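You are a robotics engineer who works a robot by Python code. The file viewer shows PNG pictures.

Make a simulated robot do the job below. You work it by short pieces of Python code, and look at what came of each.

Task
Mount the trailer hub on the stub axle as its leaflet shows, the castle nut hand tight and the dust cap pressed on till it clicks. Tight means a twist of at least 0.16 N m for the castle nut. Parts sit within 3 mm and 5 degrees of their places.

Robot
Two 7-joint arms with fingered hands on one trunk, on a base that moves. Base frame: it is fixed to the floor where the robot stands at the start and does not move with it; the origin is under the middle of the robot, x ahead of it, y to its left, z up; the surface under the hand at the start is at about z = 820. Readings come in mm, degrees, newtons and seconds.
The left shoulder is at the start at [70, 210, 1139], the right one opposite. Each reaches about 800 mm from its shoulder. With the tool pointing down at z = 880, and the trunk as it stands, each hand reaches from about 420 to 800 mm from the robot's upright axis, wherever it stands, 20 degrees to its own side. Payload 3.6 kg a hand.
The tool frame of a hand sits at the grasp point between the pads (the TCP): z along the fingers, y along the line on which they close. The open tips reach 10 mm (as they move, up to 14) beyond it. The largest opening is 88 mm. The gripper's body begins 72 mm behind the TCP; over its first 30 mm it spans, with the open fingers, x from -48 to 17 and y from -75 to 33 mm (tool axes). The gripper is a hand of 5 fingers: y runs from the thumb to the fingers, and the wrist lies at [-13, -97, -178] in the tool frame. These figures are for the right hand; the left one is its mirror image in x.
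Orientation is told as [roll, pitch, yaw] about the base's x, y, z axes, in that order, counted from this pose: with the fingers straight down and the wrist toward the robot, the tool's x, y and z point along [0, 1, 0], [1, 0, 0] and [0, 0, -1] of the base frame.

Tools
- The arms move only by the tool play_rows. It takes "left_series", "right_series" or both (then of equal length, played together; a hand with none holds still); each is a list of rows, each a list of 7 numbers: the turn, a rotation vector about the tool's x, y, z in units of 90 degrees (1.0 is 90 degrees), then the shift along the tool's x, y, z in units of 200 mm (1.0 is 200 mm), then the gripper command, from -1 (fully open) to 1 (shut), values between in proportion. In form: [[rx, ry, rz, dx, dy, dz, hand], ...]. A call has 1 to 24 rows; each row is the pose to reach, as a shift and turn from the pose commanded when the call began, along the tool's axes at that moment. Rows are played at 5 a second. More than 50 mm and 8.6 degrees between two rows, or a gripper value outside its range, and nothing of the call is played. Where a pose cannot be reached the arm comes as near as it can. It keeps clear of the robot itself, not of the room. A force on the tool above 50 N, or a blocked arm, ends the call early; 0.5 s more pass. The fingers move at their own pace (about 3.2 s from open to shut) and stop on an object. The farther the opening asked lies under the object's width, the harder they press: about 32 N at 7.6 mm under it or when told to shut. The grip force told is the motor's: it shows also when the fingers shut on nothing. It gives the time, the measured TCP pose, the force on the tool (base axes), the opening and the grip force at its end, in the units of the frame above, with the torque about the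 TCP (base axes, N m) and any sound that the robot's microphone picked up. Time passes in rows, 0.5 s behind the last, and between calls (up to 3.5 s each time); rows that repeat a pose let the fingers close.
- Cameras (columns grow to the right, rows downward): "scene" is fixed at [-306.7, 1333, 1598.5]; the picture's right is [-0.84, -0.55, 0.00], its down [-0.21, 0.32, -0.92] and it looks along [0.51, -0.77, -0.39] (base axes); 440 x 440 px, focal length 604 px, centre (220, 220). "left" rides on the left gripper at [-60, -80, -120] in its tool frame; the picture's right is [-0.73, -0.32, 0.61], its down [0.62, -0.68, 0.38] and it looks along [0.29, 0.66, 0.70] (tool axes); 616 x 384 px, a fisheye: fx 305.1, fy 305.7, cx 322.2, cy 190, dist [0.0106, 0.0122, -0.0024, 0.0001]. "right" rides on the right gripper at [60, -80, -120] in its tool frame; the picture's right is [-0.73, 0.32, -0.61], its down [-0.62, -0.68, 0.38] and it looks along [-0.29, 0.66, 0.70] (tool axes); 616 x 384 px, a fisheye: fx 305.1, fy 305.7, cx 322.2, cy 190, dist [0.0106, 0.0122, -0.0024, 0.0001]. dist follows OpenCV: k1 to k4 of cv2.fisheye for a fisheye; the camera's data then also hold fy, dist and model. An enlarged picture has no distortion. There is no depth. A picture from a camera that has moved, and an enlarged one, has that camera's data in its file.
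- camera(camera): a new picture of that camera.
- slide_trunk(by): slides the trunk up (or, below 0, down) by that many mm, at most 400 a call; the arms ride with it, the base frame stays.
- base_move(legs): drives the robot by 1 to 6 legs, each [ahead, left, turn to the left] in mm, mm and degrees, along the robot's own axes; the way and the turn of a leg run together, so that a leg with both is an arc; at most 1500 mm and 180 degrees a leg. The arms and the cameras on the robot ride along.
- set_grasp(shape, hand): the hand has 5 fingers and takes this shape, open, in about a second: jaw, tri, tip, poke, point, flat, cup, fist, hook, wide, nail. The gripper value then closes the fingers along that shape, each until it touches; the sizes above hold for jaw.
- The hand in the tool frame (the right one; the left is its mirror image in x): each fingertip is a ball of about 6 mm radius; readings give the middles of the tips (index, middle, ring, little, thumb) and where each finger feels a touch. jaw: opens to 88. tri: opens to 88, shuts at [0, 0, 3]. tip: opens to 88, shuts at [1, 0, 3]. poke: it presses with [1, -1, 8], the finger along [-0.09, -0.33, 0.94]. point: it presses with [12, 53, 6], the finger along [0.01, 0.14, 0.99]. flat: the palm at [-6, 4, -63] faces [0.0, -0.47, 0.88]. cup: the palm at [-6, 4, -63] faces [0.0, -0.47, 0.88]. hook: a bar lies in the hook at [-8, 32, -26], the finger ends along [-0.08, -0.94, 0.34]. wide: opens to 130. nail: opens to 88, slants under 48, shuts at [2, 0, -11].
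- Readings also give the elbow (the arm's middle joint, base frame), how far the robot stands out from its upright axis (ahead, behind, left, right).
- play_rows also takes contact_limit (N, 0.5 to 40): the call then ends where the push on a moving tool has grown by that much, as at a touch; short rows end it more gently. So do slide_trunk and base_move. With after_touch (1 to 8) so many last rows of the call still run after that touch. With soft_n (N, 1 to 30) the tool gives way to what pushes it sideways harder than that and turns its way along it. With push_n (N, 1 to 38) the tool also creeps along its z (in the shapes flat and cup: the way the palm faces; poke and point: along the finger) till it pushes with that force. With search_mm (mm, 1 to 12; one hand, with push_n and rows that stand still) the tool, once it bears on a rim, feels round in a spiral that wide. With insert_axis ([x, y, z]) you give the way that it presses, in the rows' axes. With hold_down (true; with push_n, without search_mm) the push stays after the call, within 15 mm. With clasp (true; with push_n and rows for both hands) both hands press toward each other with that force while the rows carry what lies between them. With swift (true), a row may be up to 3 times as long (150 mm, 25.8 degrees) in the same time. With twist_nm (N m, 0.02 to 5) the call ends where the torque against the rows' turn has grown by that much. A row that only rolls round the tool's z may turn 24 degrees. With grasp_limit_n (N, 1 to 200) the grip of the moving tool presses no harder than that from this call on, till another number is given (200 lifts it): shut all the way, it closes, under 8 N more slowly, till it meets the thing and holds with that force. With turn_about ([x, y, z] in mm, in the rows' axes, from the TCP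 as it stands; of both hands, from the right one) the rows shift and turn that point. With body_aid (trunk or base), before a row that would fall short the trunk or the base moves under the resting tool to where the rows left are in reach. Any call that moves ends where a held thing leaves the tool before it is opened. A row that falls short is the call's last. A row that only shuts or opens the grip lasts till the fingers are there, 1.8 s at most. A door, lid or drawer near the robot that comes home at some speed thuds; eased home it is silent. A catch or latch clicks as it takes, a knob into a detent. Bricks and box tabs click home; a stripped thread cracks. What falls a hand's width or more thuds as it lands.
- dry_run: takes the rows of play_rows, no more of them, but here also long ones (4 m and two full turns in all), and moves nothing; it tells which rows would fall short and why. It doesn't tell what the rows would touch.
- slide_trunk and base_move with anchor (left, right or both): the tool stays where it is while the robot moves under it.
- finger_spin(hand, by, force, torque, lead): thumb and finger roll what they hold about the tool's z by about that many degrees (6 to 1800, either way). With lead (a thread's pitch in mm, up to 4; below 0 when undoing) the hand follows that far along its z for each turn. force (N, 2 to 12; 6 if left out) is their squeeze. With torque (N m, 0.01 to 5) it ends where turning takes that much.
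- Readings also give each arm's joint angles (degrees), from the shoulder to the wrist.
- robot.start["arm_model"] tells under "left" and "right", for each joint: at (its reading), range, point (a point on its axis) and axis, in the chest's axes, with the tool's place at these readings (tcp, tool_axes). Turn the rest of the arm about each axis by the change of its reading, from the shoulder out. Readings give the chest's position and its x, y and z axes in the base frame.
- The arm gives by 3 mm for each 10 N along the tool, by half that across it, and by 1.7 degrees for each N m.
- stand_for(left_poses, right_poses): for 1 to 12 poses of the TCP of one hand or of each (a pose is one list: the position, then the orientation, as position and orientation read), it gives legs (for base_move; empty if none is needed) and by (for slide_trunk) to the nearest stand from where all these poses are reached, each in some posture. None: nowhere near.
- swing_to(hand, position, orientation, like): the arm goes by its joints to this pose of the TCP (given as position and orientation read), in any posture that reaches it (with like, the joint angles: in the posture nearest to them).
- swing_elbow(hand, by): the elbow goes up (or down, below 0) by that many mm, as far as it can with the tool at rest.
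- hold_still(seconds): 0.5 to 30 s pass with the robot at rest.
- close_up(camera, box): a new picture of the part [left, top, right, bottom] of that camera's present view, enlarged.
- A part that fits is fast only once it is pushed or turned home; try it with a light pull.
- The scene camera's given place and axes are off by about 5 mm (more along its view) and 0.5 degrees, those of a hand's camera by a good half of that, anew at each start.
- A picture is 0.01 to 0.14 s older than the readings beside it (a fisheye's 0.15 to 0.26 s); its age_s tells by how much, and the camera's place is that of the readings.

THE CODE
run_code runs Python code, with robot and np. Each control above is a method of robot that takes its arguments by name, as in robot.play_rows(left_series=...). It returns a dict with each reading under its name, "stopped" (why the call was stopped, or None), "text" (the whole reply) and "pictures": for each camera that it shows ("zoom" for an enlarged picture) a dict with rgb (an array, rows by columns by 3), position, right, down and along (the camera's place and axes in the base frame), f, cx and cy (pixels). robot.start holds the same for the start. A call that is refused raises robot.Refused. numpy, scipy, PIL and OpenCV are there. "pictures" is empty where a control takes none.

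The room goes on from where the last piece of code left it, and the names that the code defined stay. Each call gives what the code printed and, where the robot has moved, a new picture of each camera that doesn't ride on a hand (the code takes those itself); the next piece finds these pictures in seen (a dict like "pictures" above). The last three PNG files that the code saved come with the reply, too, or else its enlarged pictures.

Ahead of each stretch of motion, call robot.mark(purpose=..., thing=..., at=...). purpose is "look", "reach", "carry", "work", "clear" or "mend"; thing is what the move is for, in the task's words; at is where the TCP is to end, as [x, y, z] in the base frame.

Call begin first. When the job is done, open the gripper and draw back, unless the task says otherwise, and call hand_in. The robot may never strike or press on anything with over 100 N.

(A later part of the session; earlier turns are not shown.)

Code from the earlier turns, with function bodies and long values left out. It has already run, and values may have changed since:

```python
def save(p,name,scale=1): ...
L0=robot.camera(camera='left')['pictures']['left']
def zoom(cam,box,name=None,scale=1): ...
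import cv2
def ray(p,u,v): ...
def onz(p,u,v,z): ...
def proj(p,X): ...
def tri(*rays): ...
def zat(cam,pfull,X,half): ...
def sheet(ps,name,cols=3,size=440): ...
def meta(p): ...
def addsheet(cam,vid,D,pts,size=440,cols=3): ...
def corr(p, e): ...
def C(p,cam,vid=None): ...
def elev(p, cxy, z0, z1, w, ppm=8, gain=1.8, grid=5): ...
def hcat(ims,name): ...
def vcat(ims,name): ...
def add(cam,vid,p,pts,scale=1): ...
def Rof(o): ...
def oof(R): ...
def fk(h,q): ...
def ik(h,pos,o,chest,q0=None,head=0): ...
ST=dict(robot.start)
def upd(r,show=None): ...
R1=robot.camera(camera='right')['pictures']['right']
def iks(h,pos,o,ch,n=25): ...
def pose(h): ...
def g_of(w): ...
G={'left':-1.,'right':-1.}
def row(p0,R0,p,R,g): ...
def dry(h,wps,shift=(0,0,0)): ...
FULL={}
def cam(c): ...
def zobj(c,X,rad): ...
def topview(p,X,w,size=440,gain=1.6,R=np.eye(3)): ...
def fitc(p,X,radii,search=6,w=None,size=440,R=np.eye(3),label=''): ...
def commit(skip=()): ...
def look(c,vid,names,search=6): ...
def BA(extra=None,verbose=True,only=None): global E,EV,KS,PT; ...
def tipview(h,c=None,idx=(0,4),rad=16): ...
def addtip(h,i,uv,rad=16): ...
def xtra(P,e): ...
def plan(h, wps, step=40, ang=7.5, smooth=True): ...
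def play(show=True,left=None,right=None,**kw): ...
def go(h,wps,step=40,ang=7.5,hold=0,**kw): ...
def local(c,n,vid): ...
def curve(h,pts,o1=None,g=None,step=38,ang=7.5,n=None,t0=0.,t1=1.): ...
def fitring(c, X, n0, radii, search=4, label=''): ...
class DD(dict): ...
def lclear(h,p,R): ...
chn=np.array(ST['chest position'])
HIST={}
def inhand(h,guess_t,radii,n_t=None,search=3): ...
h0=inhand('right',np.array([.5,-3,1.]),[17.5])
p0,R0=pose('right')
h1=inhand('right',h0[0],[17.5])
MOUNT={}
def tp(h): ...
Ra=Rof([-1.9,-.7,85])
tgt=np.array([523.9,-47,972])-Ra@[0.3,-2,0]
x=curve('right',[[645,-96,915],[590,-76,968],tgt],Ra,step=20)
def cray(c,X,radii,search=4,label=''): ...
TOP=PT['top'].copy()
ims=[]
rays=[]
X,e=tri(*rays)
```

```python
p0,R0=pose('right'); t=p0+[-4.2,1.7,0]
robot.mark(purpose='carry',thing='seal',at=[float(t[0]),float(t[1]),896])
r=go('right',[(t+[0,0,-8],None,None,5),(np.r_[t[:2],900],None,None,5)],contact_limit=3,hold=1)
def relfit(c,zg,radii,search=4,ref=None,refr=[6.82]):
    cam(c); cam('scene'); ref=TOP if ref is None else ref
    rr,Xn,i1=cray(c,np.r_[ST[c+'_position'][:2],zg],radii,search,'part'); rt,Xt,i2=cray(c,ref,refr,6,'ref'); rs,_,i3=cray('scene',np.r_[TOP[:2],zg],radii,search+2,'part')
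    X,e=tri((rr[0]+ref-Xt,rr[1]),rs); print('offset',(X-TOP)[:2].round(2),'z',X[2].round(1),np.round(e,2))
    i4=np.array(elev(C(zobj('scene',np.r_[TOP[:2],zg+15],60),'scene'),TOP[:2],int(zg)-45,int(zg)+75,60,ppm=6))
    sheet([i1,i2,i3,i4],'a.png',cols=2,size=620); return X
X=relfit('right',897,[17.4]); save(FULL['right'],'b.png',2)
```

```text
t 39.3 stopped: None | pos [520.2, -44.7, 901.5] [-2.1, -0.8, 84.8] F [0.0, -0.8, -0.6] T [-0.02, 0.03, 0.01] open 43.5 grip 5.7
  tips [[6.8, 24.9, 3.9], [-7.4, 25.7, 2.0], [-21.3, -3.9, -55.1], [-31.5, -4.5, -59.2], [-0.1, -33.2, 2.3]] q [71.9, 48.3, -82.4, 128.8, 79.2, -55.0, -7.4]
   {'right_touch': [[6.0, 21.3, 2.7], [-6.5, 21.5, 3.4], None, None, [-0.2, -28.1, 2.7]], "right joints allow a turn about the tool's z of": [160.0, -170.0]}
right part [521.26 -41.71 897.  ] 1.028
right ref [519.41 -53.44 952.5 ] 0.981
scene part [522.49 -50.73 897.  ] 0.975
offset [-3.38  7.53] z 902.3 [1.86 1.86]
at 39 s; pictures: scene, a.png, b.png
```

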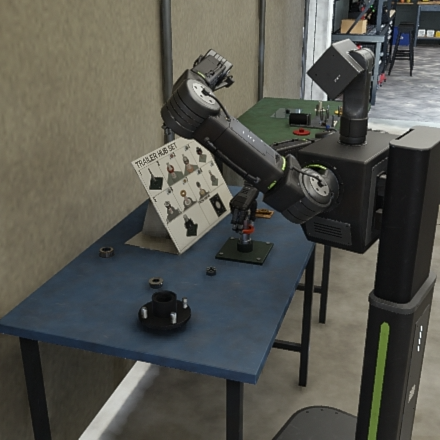

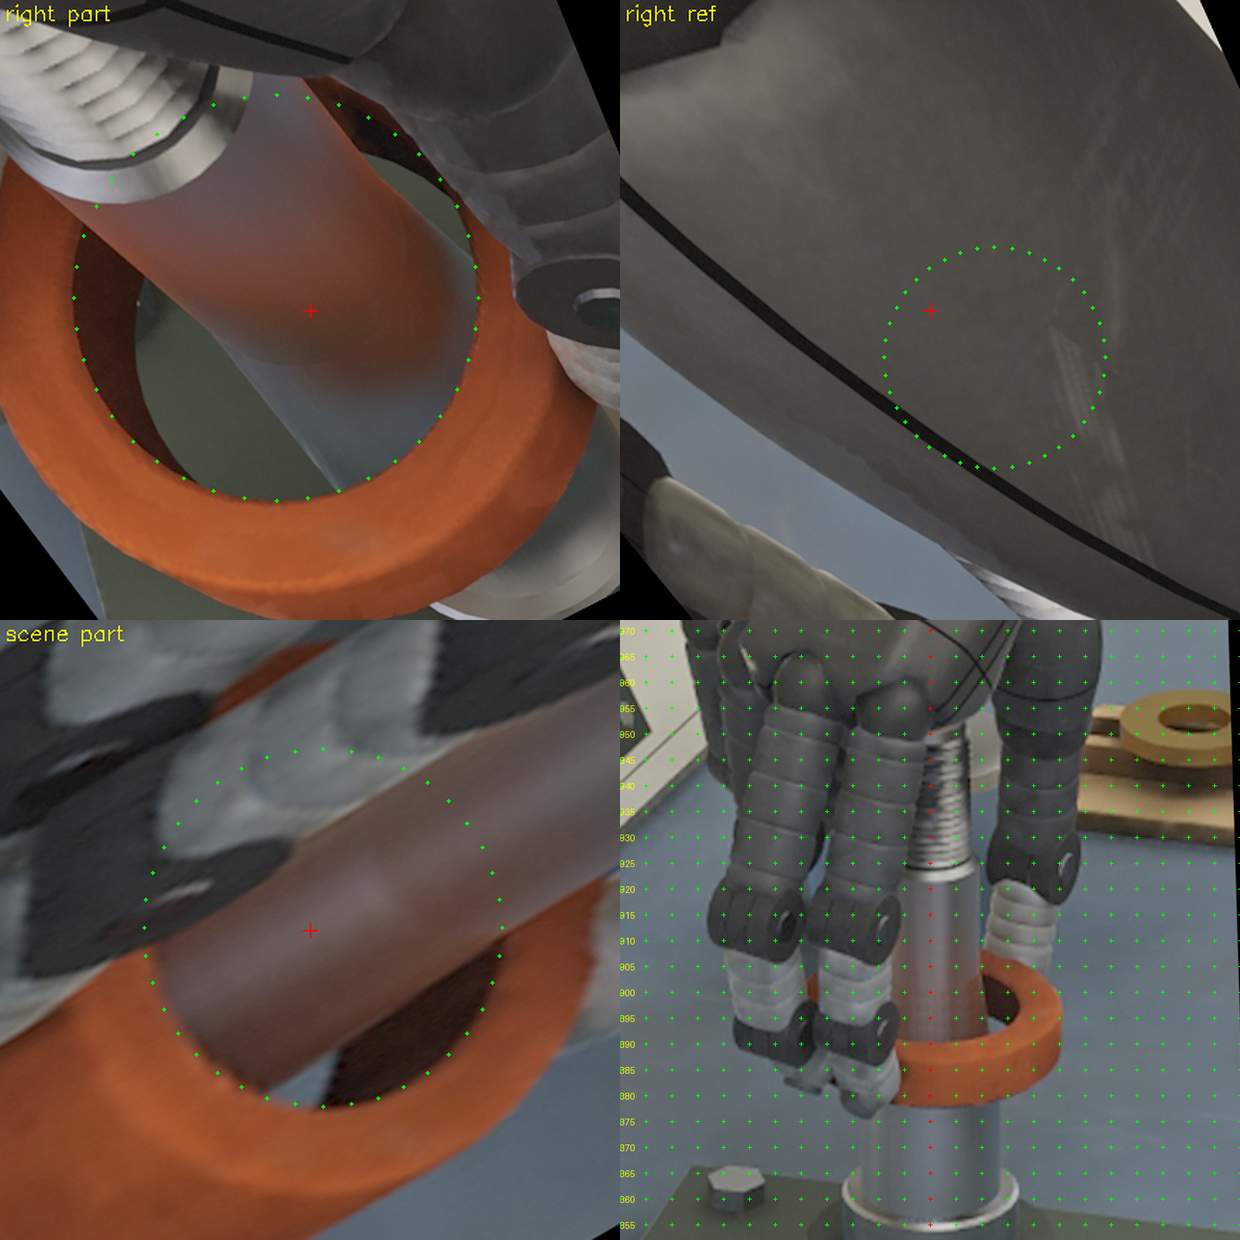

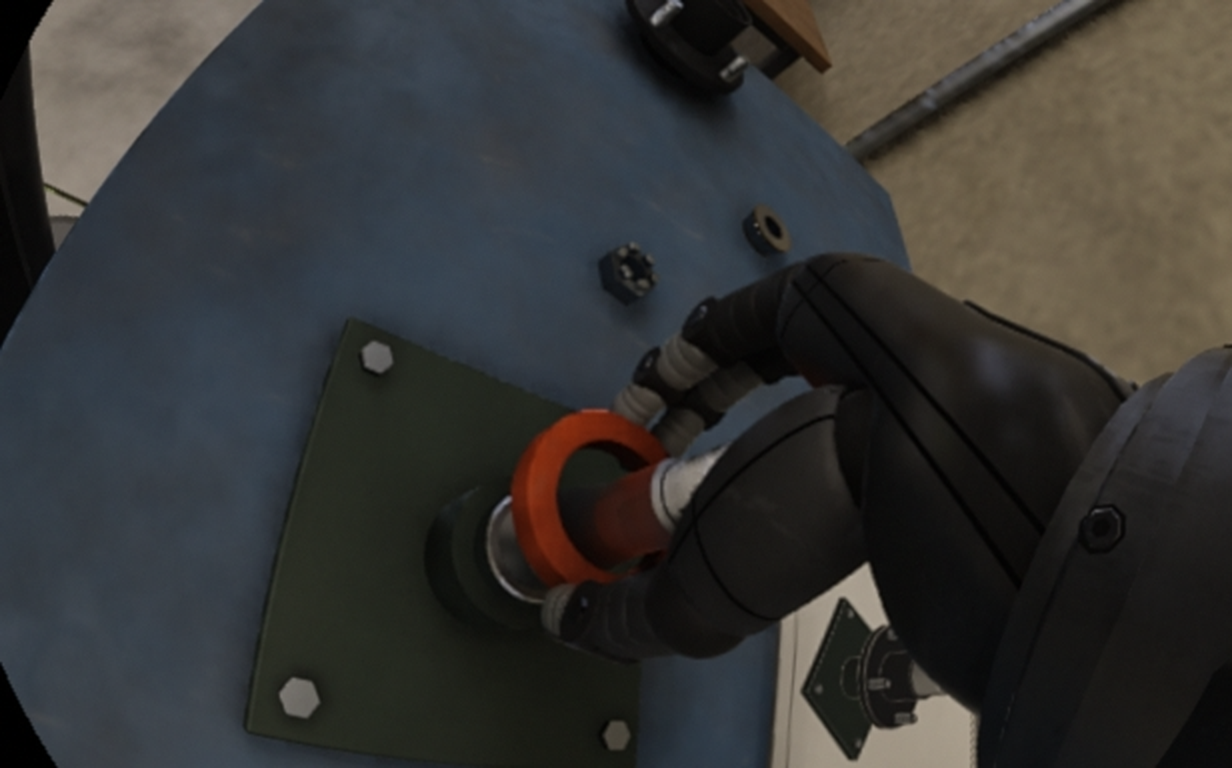

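```python
print(tp('right')[0],ST['right_position']); cam('right'); print(tp('right')[0])
r=upd(robot.hold_still(seconds=0.5),'right'); print(r['chest position'])
cam('right'); print(tp('right')[0]); cam('scene')
AXP=[(0,6.82),(-25.5,8.0),(-27,9.5),(-47,9.5),(-90.6,13.35),(-91.5,17),(-100,24)]
def overlay(c,circles,X,rad,gain=1.6):
    p=C(zobj(c,X,rad),c); im=(255*(p['rgb']/255.)**(1/gain)).astype(np.uint8); k=1000/im.shape[0]; im=cv2.resize(im,(1000,1000),interpolation=cv2.INTER_CUBIC); th=np.linspace(0,2*np.pi,60,endpoint=False)
    for Xc,r_ in circles:
        for u,v in proj(p,np.array(Xc)+r_*np.stack([np.cos(th),np.sin(th),0*th],1))*k: cv2.circle(im,(int(u),int(v)),1,(0,255,0),-1)
    return im
ims=[]
for dz,rr in ((-27,[9.5]),(-91.5,[17]),(-100,[24])): ims.append(cray('right',TOP+[0,3,dz],rr,6,str(dz))[2])
ims.append(cray('right',np.array([520,-44,899]),[17.4],5,'seal')[2]); ims.append(cray('scene',np.array([522,-48,899]),[17.4],5,'seal')[2])
sheet(ims,'a.png')
```

```text
[519.58987063 -43.4421878  900.90744175] [520.2, -44.7, 901.5]
[519.58987063 -43.4421878  900.90744175]
t 39.8 stopped: None | pos [520.2, -44.6, 901.5] [-2.1, -0.7, 85.0] F [0.5, -0.6, 0.1] T [-0.01, 0.0, 0.03] open 43.0 grip 5.8
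  tips [[6.8, 24.9, 3.9], [-7.4, 25.7, 2.0], [-21.3, -3.9, -55.1], [-31.5, -4.5, -59.2], [-1.5, -31.3, 2.1]] q [71.9, 48.3, -82.4, 128.8, 79.2, -55.0, -7.4]
   {'left_mean force': [0.03, -0.47, 0.08], 'right_mean force': [-0.11, 0.57, 0.37], 'right_touch': [[5.3, 21.1, 2.8], [-5.8, 21.0, 3.3], None, None, [-0.9, -28.1, 2.2]]}
[151.2, 0.2, 1138.1]
[519.47775817 -43.46272132 900.88681821]
right -27 [522.24 -45.99 925.5 ] 1.001
right -91.5 [522.32 -45.97 861.  ] 1.016
right -100 [521.2  -46.89 852.5 ] 0.975
right seal [520.57 -42.77 899.  ] 1.008
scene seal [519.9  -46.16 899.  ] 0.952
at 40 s; pictures: scene, a.png
```

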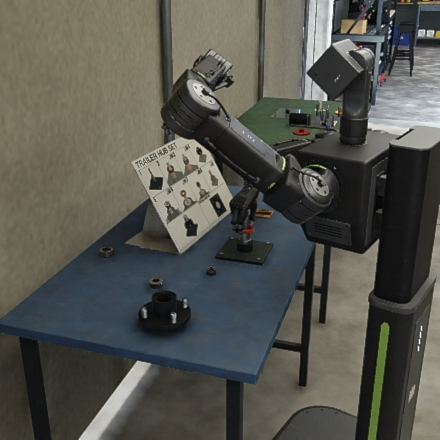

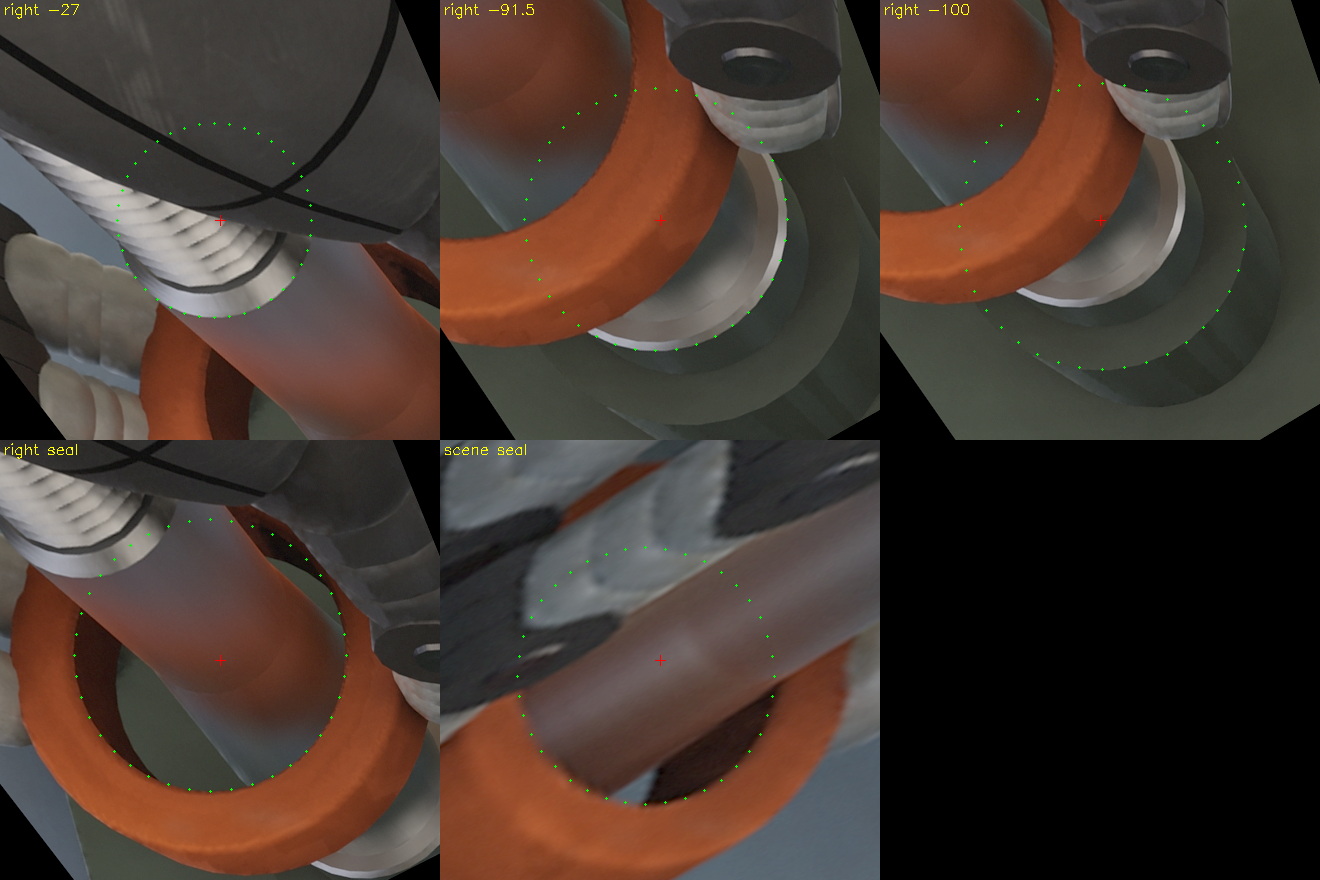

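```python
p0,R0=pose('right')
r=go('right',[(p0+[2.1,-2.8,-8],None,None,2)],contact_limit=2.5,hold=3)
cam('right'); cam('scene'); ims=[]
a1=cray('right',TOP+[0,3,-91.5],[17],4,'land'); a2=cray('right',np.array([522,-46,891]),[17.4],5,'seal'); a3=cray('scene',np.array([522,-49,890]),[17.4],5,'seal')
X,e=tri((a2[0][0]+np.r_[TOP[:2]-a1[1][:2],0],a2[0][1]),a3[0]); print(X-TOP,e)
sheet([a1[2],a2[2],a3[2],np.array(elev(C(zobj('scene',np.r_[TOP[:2],885],45),'scene'),TOP[:2],845,925,40,ppm=8))],'a.png',cols=2,size=600)
```

```text
t 41.5 stopped: None | pos [521.6, -47.8, 894.5] [-2.1, -0.7, 85.0] F [-0.4, -0.5, 0.6] T [0.02, 0.0, -0.01] open 43.3 grip 5.9
  tips [[6.8, 24.9, 3.9], [-6.8, 25.6, 4.5], [-21.3, -3.9, -55.1], [-31.5, -4.5, -59.2], [-1.7, -32.2, 2.4]] q [70.9, 48.8, -82.8, 128.1, 78.9, -54.2, -8.9]
   {'left_mean force': [-0.04, -0.23, -0.31], 'right_mean force': [0.14, 0.13, 0.11], 'right_touch': [[5.8, 21.9, 4.2], [-6.3, 20.9, 3.8], None, None, [0.1, -28.1, 2.5]], "right joints allow a turn about the tool's z of": [60.0, -170.0]}
right land [522.66 -44.64 861.  ] 1.029
right seal [522.88 -45.33 891.  ] 1.012
scene seal [523.15 -51.51 890.  ] 0.948
[  0.17246424  -0.63908763 -61.72259277] [0.15927721847806772, 0.1592772184778265]
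at 42 s; pictures: scene, a.png
```

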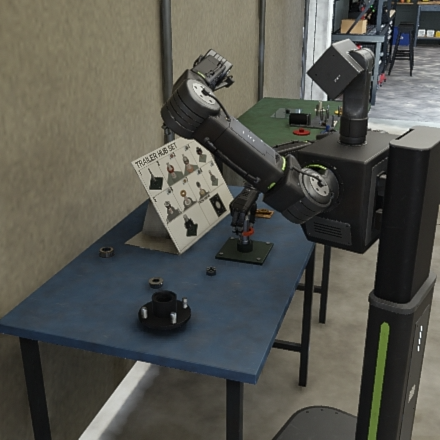

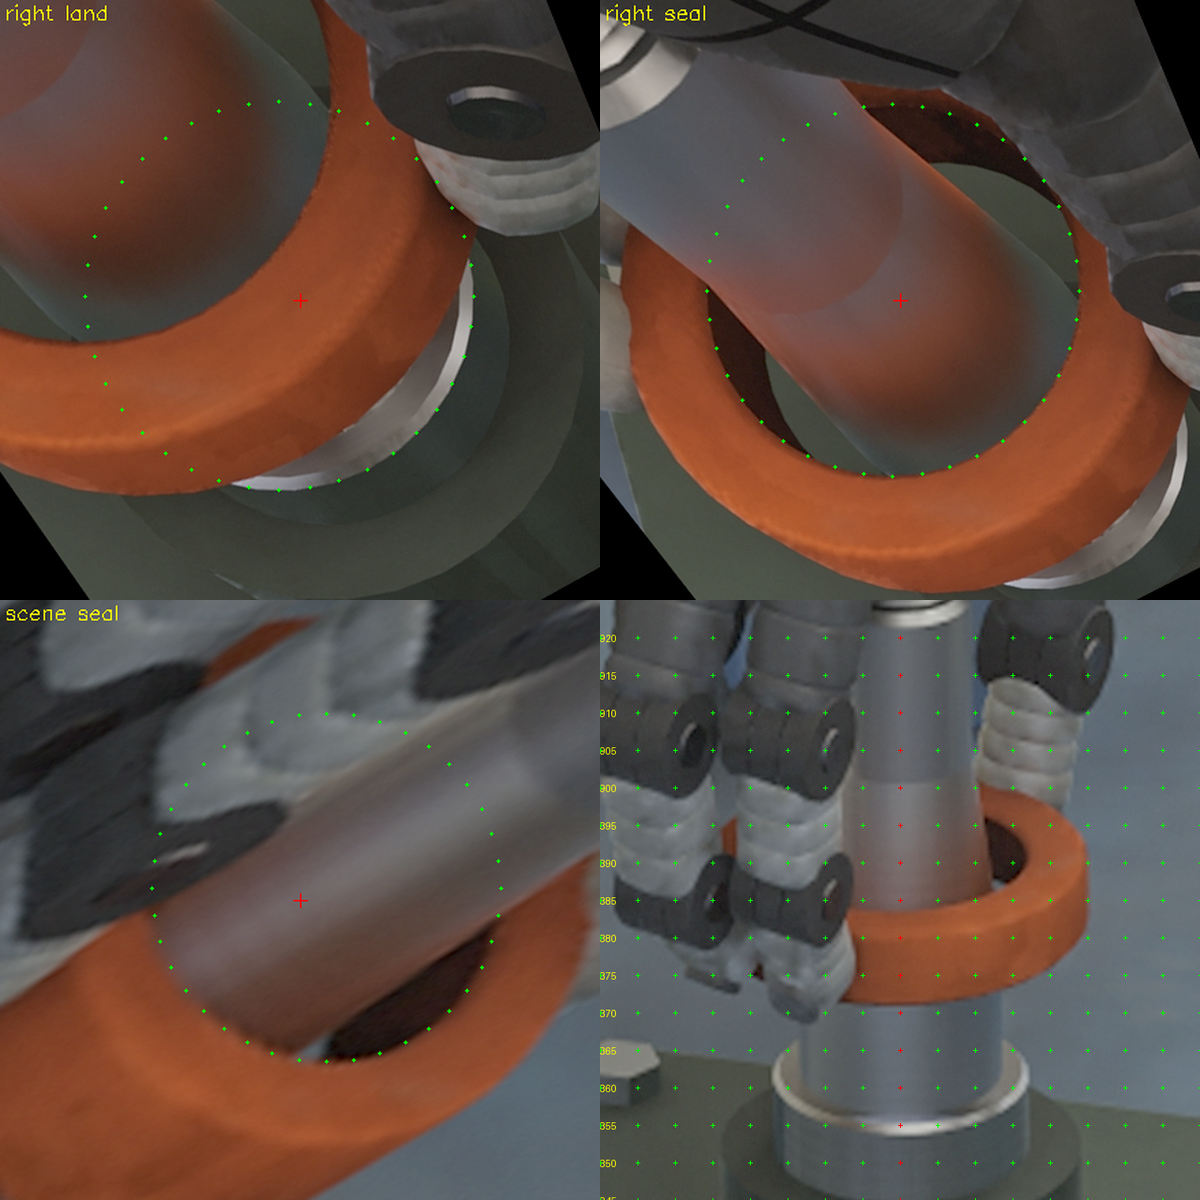

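```python
p0,R0=pose('right')
robot.mark(purpose='clear',thing='seal',at=[float(x) for x in p0])
r=go('right',[(p0+[0,0.4,-1],None,g_of(64))],hold=2)
cam('right'); cam('scene')
sheet([zobj('right',TOP+[0,3,-95],45),np.array(elev(C(zobj('scene',np.r_[TOP[:2],865],45),'scene'),TOP[:2],825,905,40,ppm=8))],'a.png',cols=2,size=640)
```

```text
t 42.7 stopped: None | pos [523.6, -46.5, 891.9] [-2.1, -0.7, 85.0] F [-0.3, -0.2, 0.8] T [0.01, 0.01, 0.01] open 66.4 grip 0.0
  tips [[6.1, 36.6, 3.7], [-6.5, 38.5, 3.5], [-21.4, -5.4, -52.3], [-30.8, -5.9, -55.7], [-0.4, -40.1, 3.0]] q [70.8, 48.6, -82.9, 127.9, 78.7, -54.1, -9.0]
   {'left_mean force': [0.01, -0.03, -0.39], 'right_mean force': [0.0, -0.06, 0.09], "right joints allow a turn about the tool's z of": [60.0, -170.0]}
at 43 s; pictures: scene, a.png
```

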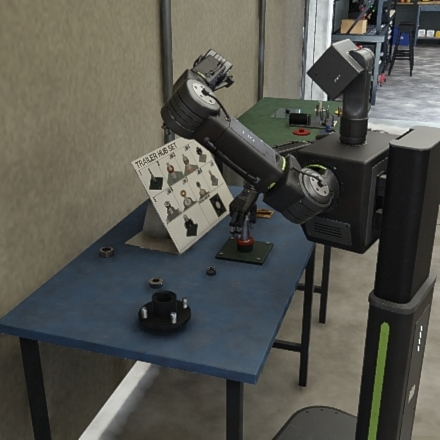

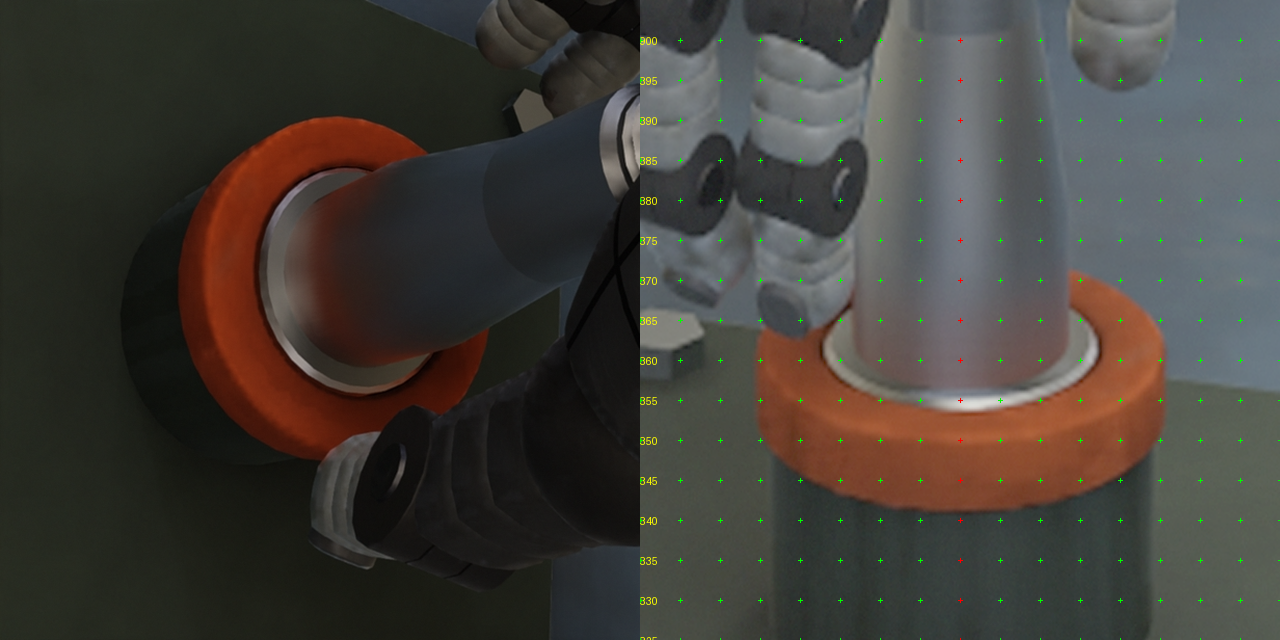

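```python
def vcam(h,p,o):
    R=Rof(o); M=R@MOUNT[h][1]; q=meta(FULL[h]); q['position']=np.array(p)+R@MOUNT[h][0]; q['right'],q['down'],q['along']=M.T; return q
for p,o in [([600,-290,1000],[0,0,105]),([580,-280,1020],[0,0,105]),([560,-270,1020],[0,0,105]),([560,-270,1000],[0,-10,105]),([600,-300,1000],[0,-15,105])]:
    q=vcam('right',p,o); print(p,o,proj(q,[TOP+[0,0,dz] for dz in(80,20,0,-90)]).round(0).tolist(),ik('right',p,o,chn,ST['right_joint angles']))
p0,R0=pose('right')
dry('right',[list(p0+[0,0,90])+[-2,-.7,85],[600,-300,1000,0,-15,105],[622,-334,836,0,0,105]])
dry('left',[[690,230,1080,0,0,-8],[830,200,930,0,0,-20],[851,187,830,0,0,-20],[830,200,900,0,0,-20],[640,190,975,0,0,-25],[521,-50,980,0,0,-40],[521,-50,892,0,0,-40]])
```

```text
[600, -290, 1000] [0, 0, 105] [[405.0, 38.0], [367.0, 70.0], [355.0, 80.0], [311.0, 119.0]] (array([ 114.,   65., -115.,   93.,  137.,  -81.,  -84.]), 0.0, array([ 362., -478., 1191.]))
[580, -280, 1020] [0, 0, 105] [[400.0, 65.0], [363.0, 95.0], [351.0, 104.0], [308.0, 141.0]] (array([ 119.,   67., -117.,   99.,  137.,  -81.,  -80.]), 0.0, array([ 347., -484., 1199.]))
[560, -270, 1020] [0, 0, 105] [[409.0, 81.0], [370.0, 111.0], [358.0, 120.0], [313.0, 155.0]] (array([ 116.,   71., -111.,  105.,  135.,  -81.,  -75.]), 0.0, array([ 336., -491., 1186.]))
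[560, -270, 1000] [0, -10, 105] [[396.0, 90.0], [357.0, 123.0], [346.0, 133.0], [299.0, 173.0]] (array([ 104.,   73., -103.,  101.,  140.,  -81.,  -82.]), 0.0, array([ 332., -496., 1161.]))
[600, -300, 1000] [0, -15, 105] [[365.0, 73.0], [331.0, 105.0], [320.0, 116.0], [279.0, 157.0]] (array([ 127.,   59., -144.,   84.,  164.,  -81., -106.]), 0.5, array([ 368., -465., 1225.]))
every row is in reach
right fingertips at the last pose, as now bent (base frame): [[605.0, -300.0, 831.0], [618.0, -295.0, 832.0], [643.0, -333.0, 887.0], [653.0, -332.0, 891.0], [631.0, -372.0, 832.0]]
every row is in reach
left fingertips at the last pose, as now bent (base frame): [[555.0, -85.0, 891.0], [565.0, -75.0, 890.0], [574.0, -64.0, 893.0], [580.0, -53.0, 909.0], [482.0, -17.0, 892.0]]
at 43 s; pictures: scene
```

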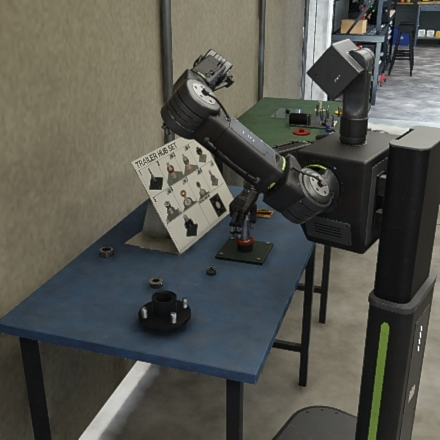

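```python
robot.mark(purpose='reach',thing='inner bearing',at=[851,187,831])
upd(robot.set_grasp(shape='tri',hand='left')); G['left']=-1.
p0,R0=pose('right')
xr=curve('right',[p0+[0,0,45],p0+[0,0,88],[545,-150,990],[575,-270,965]],[0,0,95],n=20,t0=.3)
Rb=Rof([0,0,-20]); xl=curve('left',[[715,215,1080],[825,205,940],[851,187,868]],Rb,g=g_of(62),n=20)
print([p.round(0).tolist() for p,_,_ in xr])
r=play(right=xr+[xr[-1]]*3,left=xl+[xl[-1]]*3)
save(cam('left'),'b.png',2); save(cam('right'),'c.png',2); cam('scene')
sheet(look('left','l4',['b1'],7)+[zobj('scene',PT['b1']+[0,0,30],70)],'a.png',cols=2,size=500); commit()
X=local('left','b1','l4'); pc,Rc=tp('left'); print(X,Rc.T@(X-pc))
```

```text
[[524.0, -46.0, 898.0], [524.0, -46.0, 910.0], [524.0, -46.0, 927.0], [524.0, -46.0, 946.0], [524.0, -46.0, 968.0], [524.0, -47.0, 980.0], [525.0, -52.0, 983.0], [528.0, -67.0, 986.0], [532.0, -87.0, 988.0], [536.0, -110.0, 989.0], [541.0, -132.0, 990.0], [545.0, -152.0, 990.0], [549.0, -169.0, 989.0], [553.0, -186.0, 988.0], [557.0, -203.0, 985.0], [562.0, -220.0, 981.0], [566.0, -236.0, 976.0], [570.0, -253.0, 971.0], [573.0, -264.0, 967.0], [575.0, -270.0, 965.0]]
t 49.1 stopped: None | pos [851.3, 186.8, 869.3] [0.0, 0.0, -19.8] F [0.1, -0.4, -0.1] T [0.0, 0.02, 0.01] open 60.4 grip 0.1
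  tips [[-7.1, 36.9, 4.0], [7.6, 36.7, 2.3], [20.6, -6.4, -46.0], [31.6, -6.8, -51.8], [0.4, -36.0, 1.9]] q [91.8, 29.8, -114.2, 59.3, 95.6, -34.3, 12.7]
   {'left_mean force': [0.02, -0.31, -0.16], 'right_mean force': [0.21, 0.15, 0.16], "left joints allow a turn about the tool's z of": [30.0, -90.0], "right joints allow a turn about the tool's z of": [100.0, -10.0]}
t 49.1 stopped: None | pos [576.1, -269.7, 964.5] [0.0, -0.4, 94.9] F [-0.3, 0.8, -0.1] T [-0.02, -0.01, 0.03] open 65.6 grip 0.0
  tips [[6.1, 36.6, 3.7], [-6.5, 38.5, 3.5], [-21.1, -5.7, -46.0], [-30.8, -7.0, -51.6], [0.1, -39.7, 3.1]] q [72.3, 71.9, -68.2, 105.7, 119.4, -79.0, -64.5]
   {'left_mean force': [0.02, -0.31, -0.16], 'right_mean force': [0.21, 0.15, 0.16], "left joints allow a turn about the tool's z of": [30.0, -90.0], "right joints allow a turn about the tool's z of": [100.0, -10.0]}
l4 b1 [854.66 185.4  834.18] d [ 2.04 -1.32] scale 1.035
[851.31306762 184.59626706 839.48268281] [-2.89545729 -0.29093296 30.92200624]
at 49 s; pictures: scene, b.png, c.png, a.png
```

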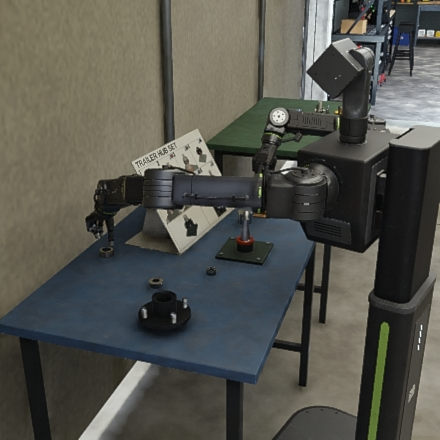

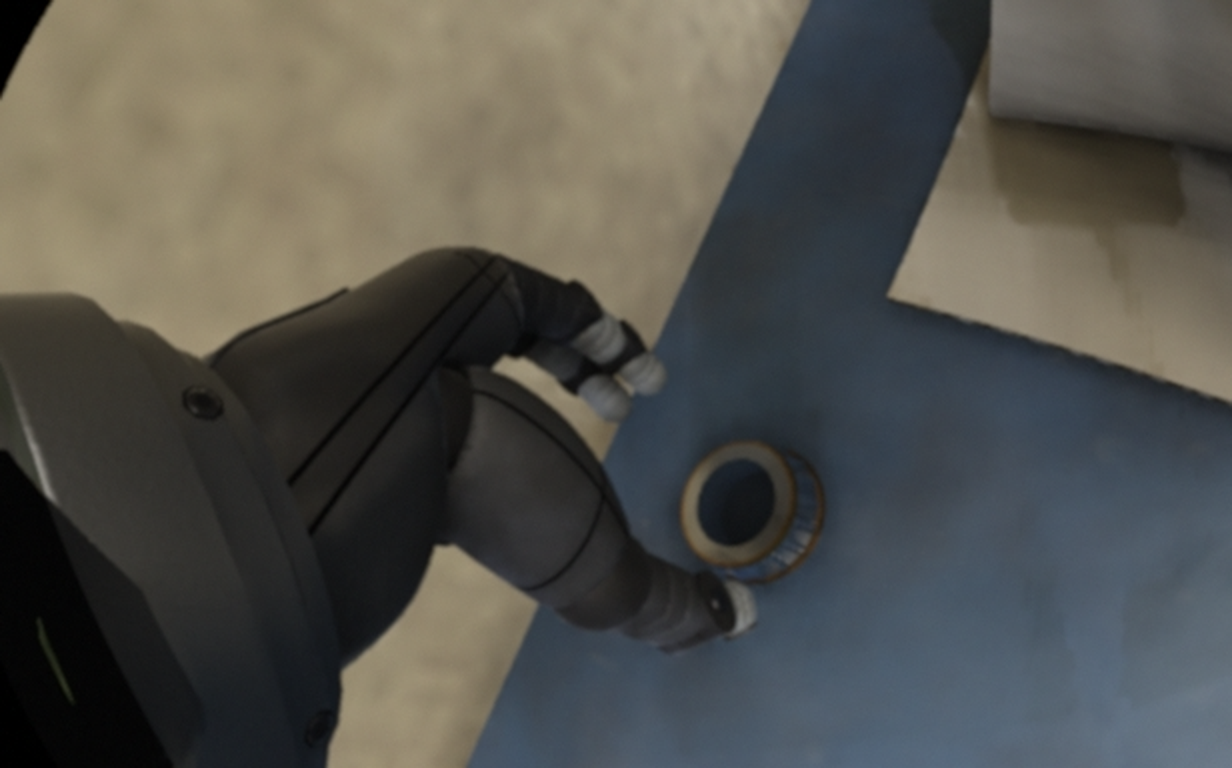

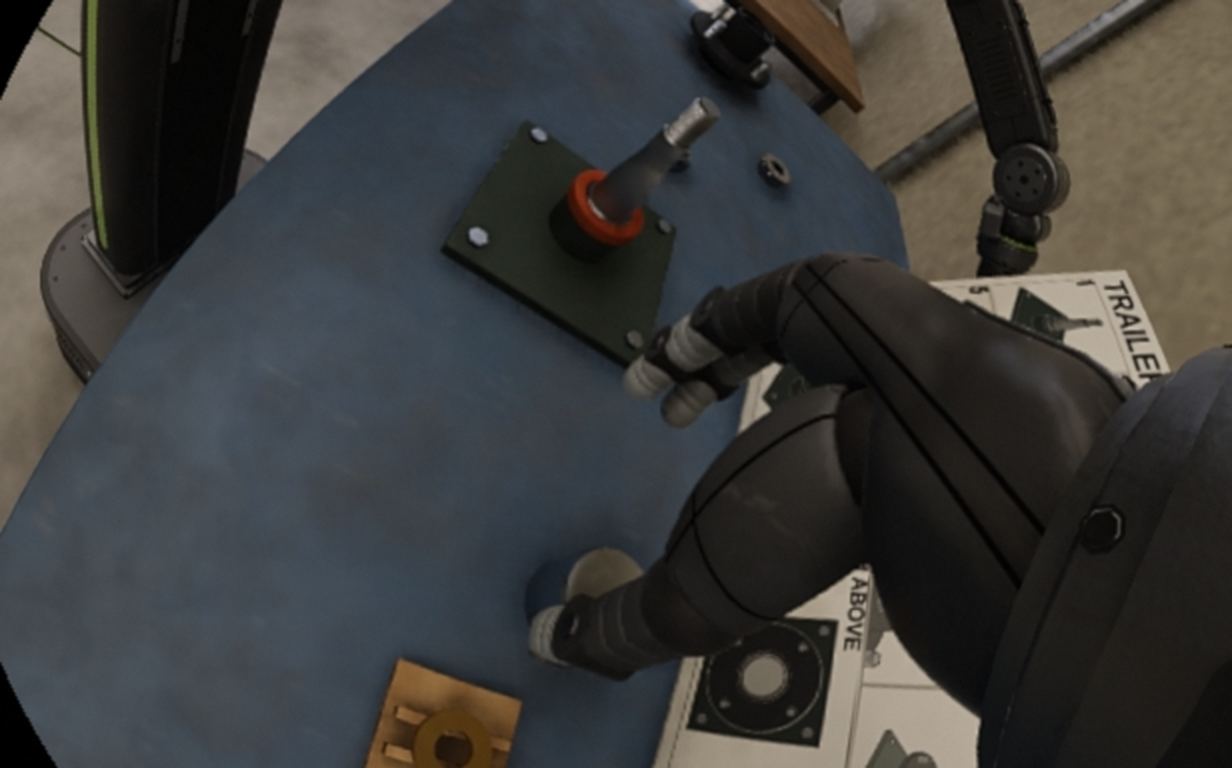

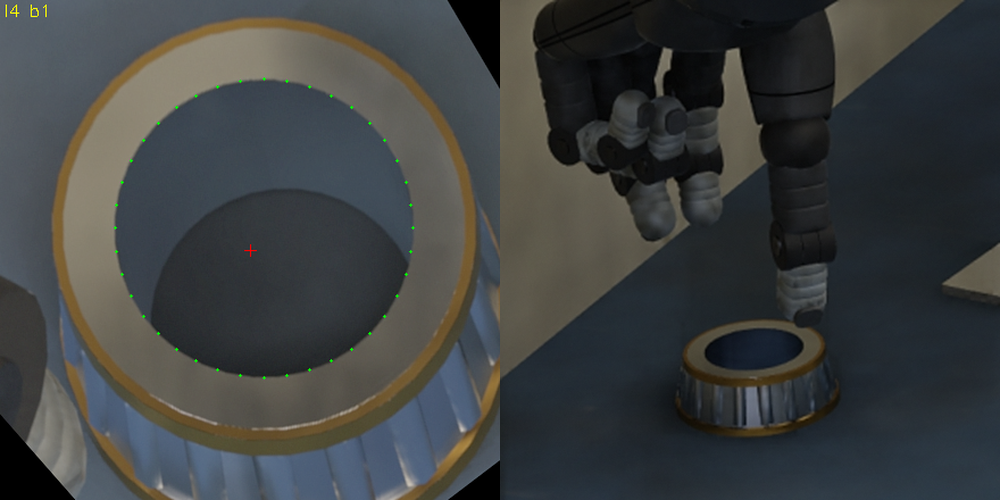

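```python
p0,R0=pose('left'); d=R0@np.array([-2.4,1.5,0]); t=np.r_[(p0+d)[:2],828]
r=go('left',[(t+[0,0,20],Rb,None,5),(t+[0,0,8],Rb,None,4),(t,Rb,None,1.6)],contact_limit=3,hold=1)
cam('left'); cam('scene'); sheet([zoom('left',[250,180,390,320]),zobj('scene',PT['b1']+[0,0,15],50)],'a.png',cols=2,size=616)
```

```text
t 52.0 stopped: None | pos [851.5, 185.0, 830.0] [0.0, -0.1, -19.7] F [-0.5, 0.4, 1.8] T [-0.01, -0.09, -0.02] open 60.0 grip 0.0
  tips [[-7.1, 36.9, 4.0], [7.6, 36.7, 2.3], [20.6, -6.4, -46.0], [31.6, -6.8, -51.8], [0.4, -36.0, 1.9]] q [86.7, 27.8, -113.3, 55.3, 94.6, -31.2, 11.7]
   {'left_touch': [None, [8.9, 37.5, 10.3], None, None, None], "left joints allow a turn about the tool's z of": [0.0, 0.0]}
at 52 s; pictures: scene, a.png
```

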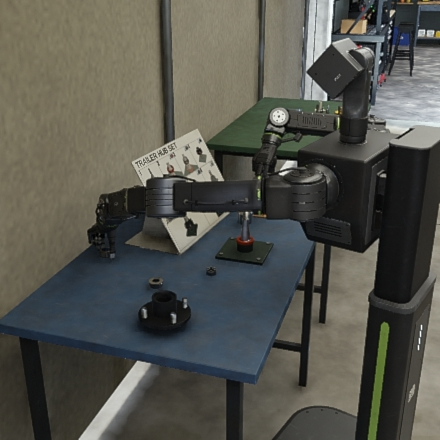

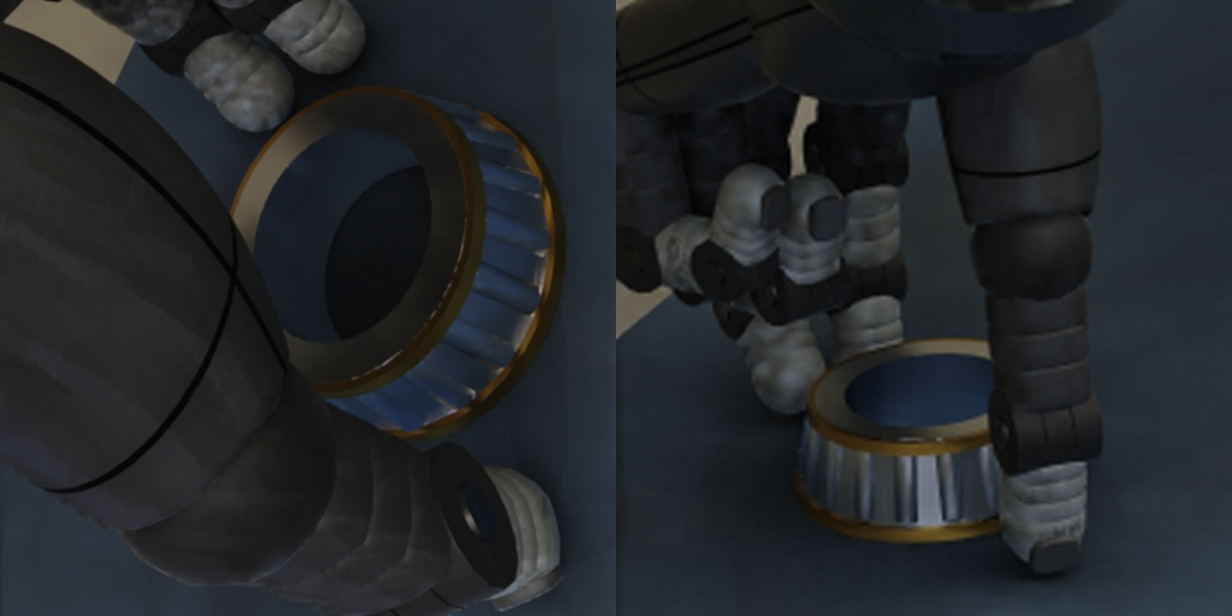

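```python
p0,R0=pose('left')
r=go('left',[(p0+[0,0,0.7],None,1.)],hold=2,grasp_limit_n=8)
cam('left'); HIST['closed']=zoom('left',[250,180,390,320])
robot.mark(purpose='carry',thing='inner bearing',at=[521,-50,892])
p0,R0=pose('left'); r=go('left',[(p0+[0,0,16],None,None,7)],hold=1)
cam('left'); HIST['lift']=zoom('left',[250,180,390,320]); cam('scene')
sheet([HIST['closed'],HIST['lift'],zobj('scene',PT['b1']+[0,0,25],50)],'a.png',cols=3,size=500)
```

```text
t 54.2 stopped: None | pos [851.1, 185.1, 829.8] [0.0, 0.0, -19.8] F [-0.6, -0.9, 2.1] T [0.02, -0.02, 0.02] open 38.0 grip 7.9
  tips [[-7.6, 25.3, 2.7], [6.8, 26.0, 3.6], [20.8, -5.8, -52.3], [30.2, -7.0, -55.7], [0.4, -24.4, 1.3]] q [86.7, 27.8, -113.2, 55.4, 94.6, -31.3, 11.6]
   {'left_mean force': [0.03, 0.17, 2.81], 'left_touch': [[-7.1, 21.8, 4.2], [6.6, 21.9, 5.0], None, None, [-1.8, -20.7, 3.8]], 'right_mean force': [0.01, 0.09, -0.15], "left joints allow a turn about the tool's z of": [0.0, 0.0]}
t 55.3 stopped: None | pos [851.2, 186.3, 845.3] [0.0, 0.0, -19.7] F [0.5, -0.3, -0.9] T [0.02, 0.0, 0.03] open 37.7 grip 8.7
  tips [[-7.6, 25.3, 2.7], [6.8, 26.0, 3.6], [21.7, -3.0, -54.8], [30.7, -4.9, -59.2], [0.4, -24.4, 1.3]] q [88.4, 28.8, -112.9, 57.3, 93.9, -32.8, 12.7]
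   {'left_touch': [[-7.1, 20.6, 3.6], [7.1, 20.0, 4.1], None, None, [-1.3, -20.6, 2.6]], "left joints allow a turn about the tool's z of": [0.0, -80.0]}
at 55 s; pictures: scene, a.png
```

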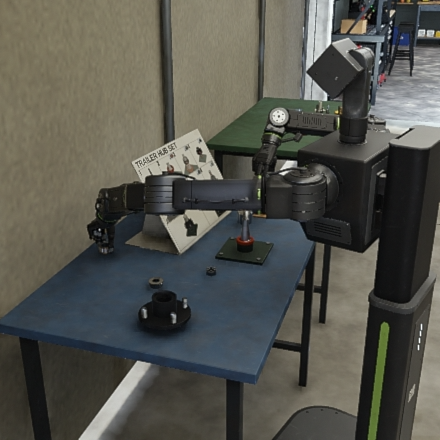

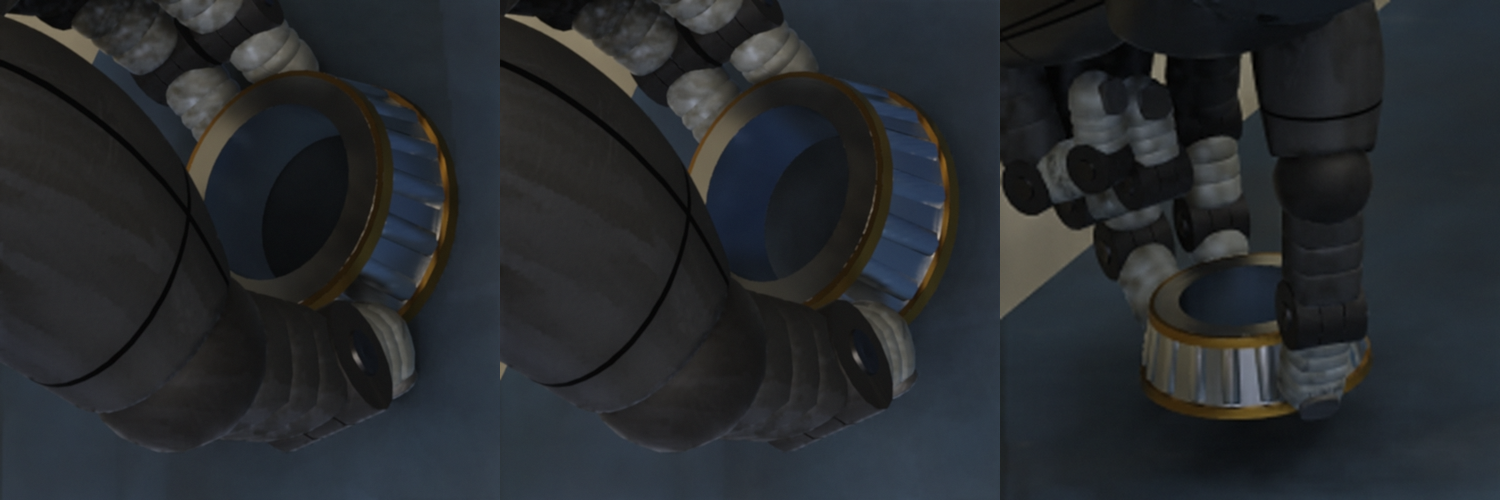

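```python
Ra=Rof([0,0,-35]); x=curve('left',[[805,195,885],[670,180,950],[575,60,975],[521,-50,976]],Ra,n=21)
r=play(left=x+[x[-1]]*3)
save(cam('left'),'b.png',2); cam('right'); cam('scene')
def elevs(z0,z1,w=40,ppm=8,cams=('scene','right')):
    return [elev(C(zobj(c,np.r_[TOP[:2],(z0+z1)/2],max(w,(z1-z0)/2)*1.3),c),TOP[:2],z0,z1,w,ppm=ppm) for c in cams]
hcat(elevs(915,1005),'a.png');
```

```text
t 61.0 stopped: None | pos [518.6, -48.7, 975.2] [0.1, -0.1, -35.2] F [-0.4, -0.2, -1.1] T [0.01, -0.01, 0.03] open 37.7 grip 7.6
  tips [[-7.6, 25.3, 2.7], [6.9, 24.6, 2.9], [21.7, -3.0, -54.8], [30.7, -4.9, -59.2], [0.4, -24.4, 1.3]] q [113.7, 21.0, -106.9, 132.7, 61.4, -63.0, 88.5]
   {'left_mean force': [0.28, 0.06, -0.97], 'left_touch': [[-7.6, 21.4, 4.0], [6.0, 20.5, 4.1], None, None, [-0.9, -21.5, 3.7]], 'right_mean force': [0.1, -0.18, 0.09], "left joints allow a turn about the tool's z of": [150.0, -90.0]}
at 61 s; pictures: scene, b.png, a.png
```

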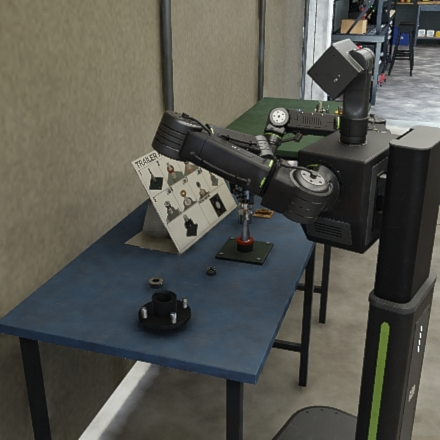

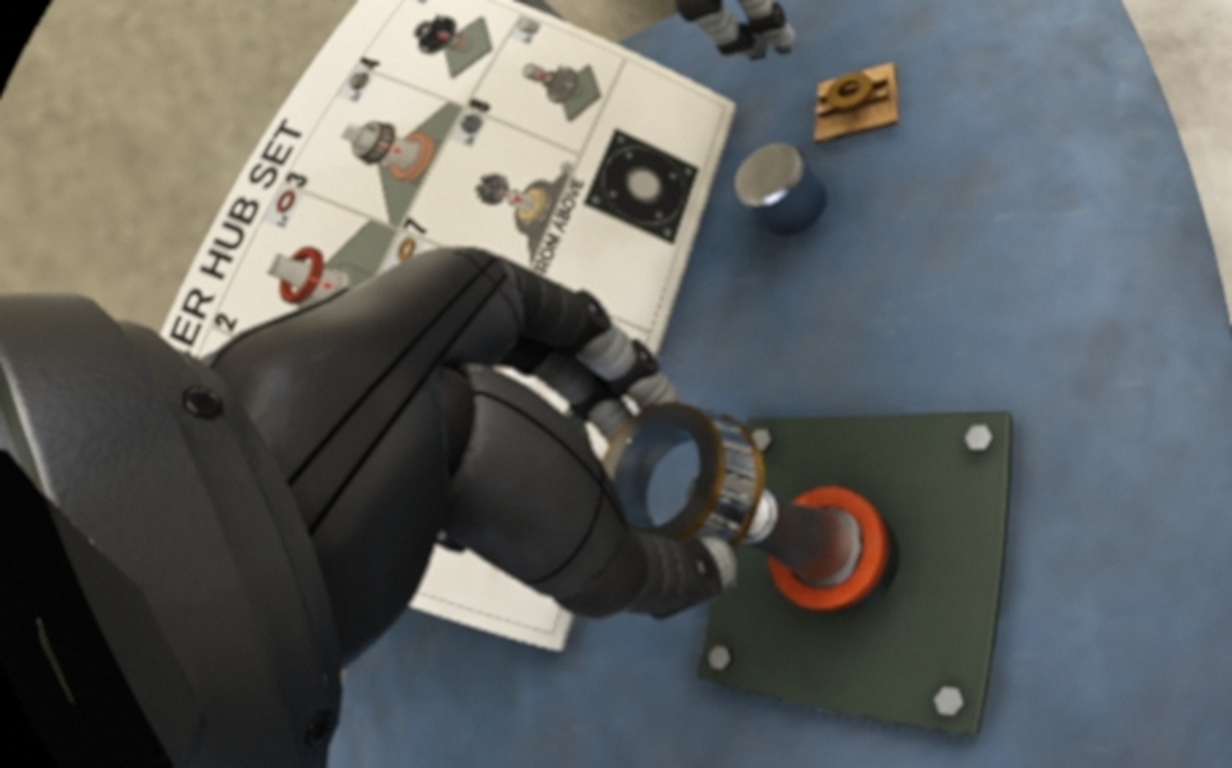

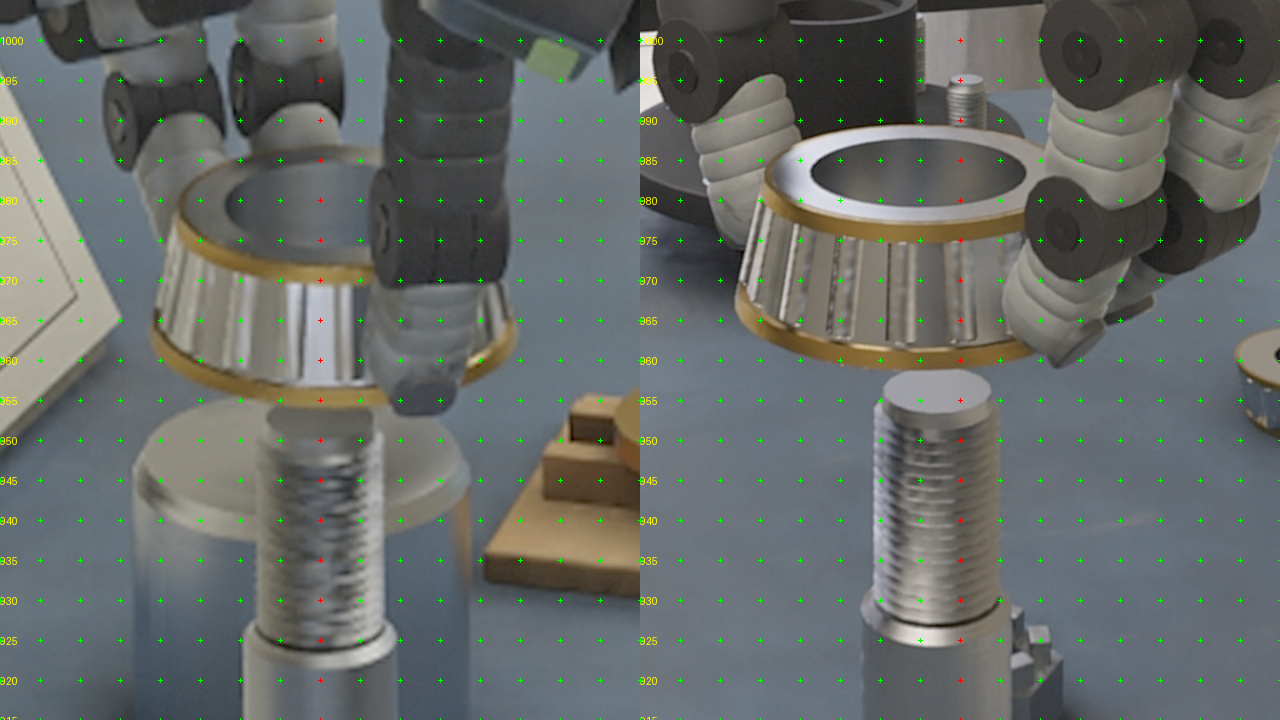

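```python
p0,R0=pose('left'); t=p0+[2.3,-0.5,0]
r=go('left',[(t+[0,0,-7],None,None,4),(np.r_[t[:2],908],None,None,5)],contact_limit=3,hold=2)
cam('left'); cam('right'); cam('scene'); hcat(elevs(850,945),'a.png');
```

```text
t 64.5 stopped: None | pos [521.3, -50.2, 906.4] [0.1, -0.1, -35.2] F [-0.3, -0.9, -1.1] T [0.0, 0.01, 0.02] open 37.6 grip 7.7
  tips [[-7.6, 25.3, 2.7], [6.9, 24.6, 2.9], [21.7, -3.0, -54.8], [30.7, -4.9, -59.2], [0.4, -24.4, 1.3]] q [104.2, 18.4, -113.9, 131.3, 46.6, -63.3, 93.9]
   {'left_mean force': [0.26, 0.03, -1.02], 'left_touch': [[-7.1, 20.8, 4.2], [5.5, 20.9, 4.0], None, None, [0.3, -20.7, 3.0]], 'right_mean force': [0.19, 0.11, 0.22], "left joints allow a turn about the tool's z of": [40.0, -100.0]}
at 65 s; pictures: scene, a.png
```

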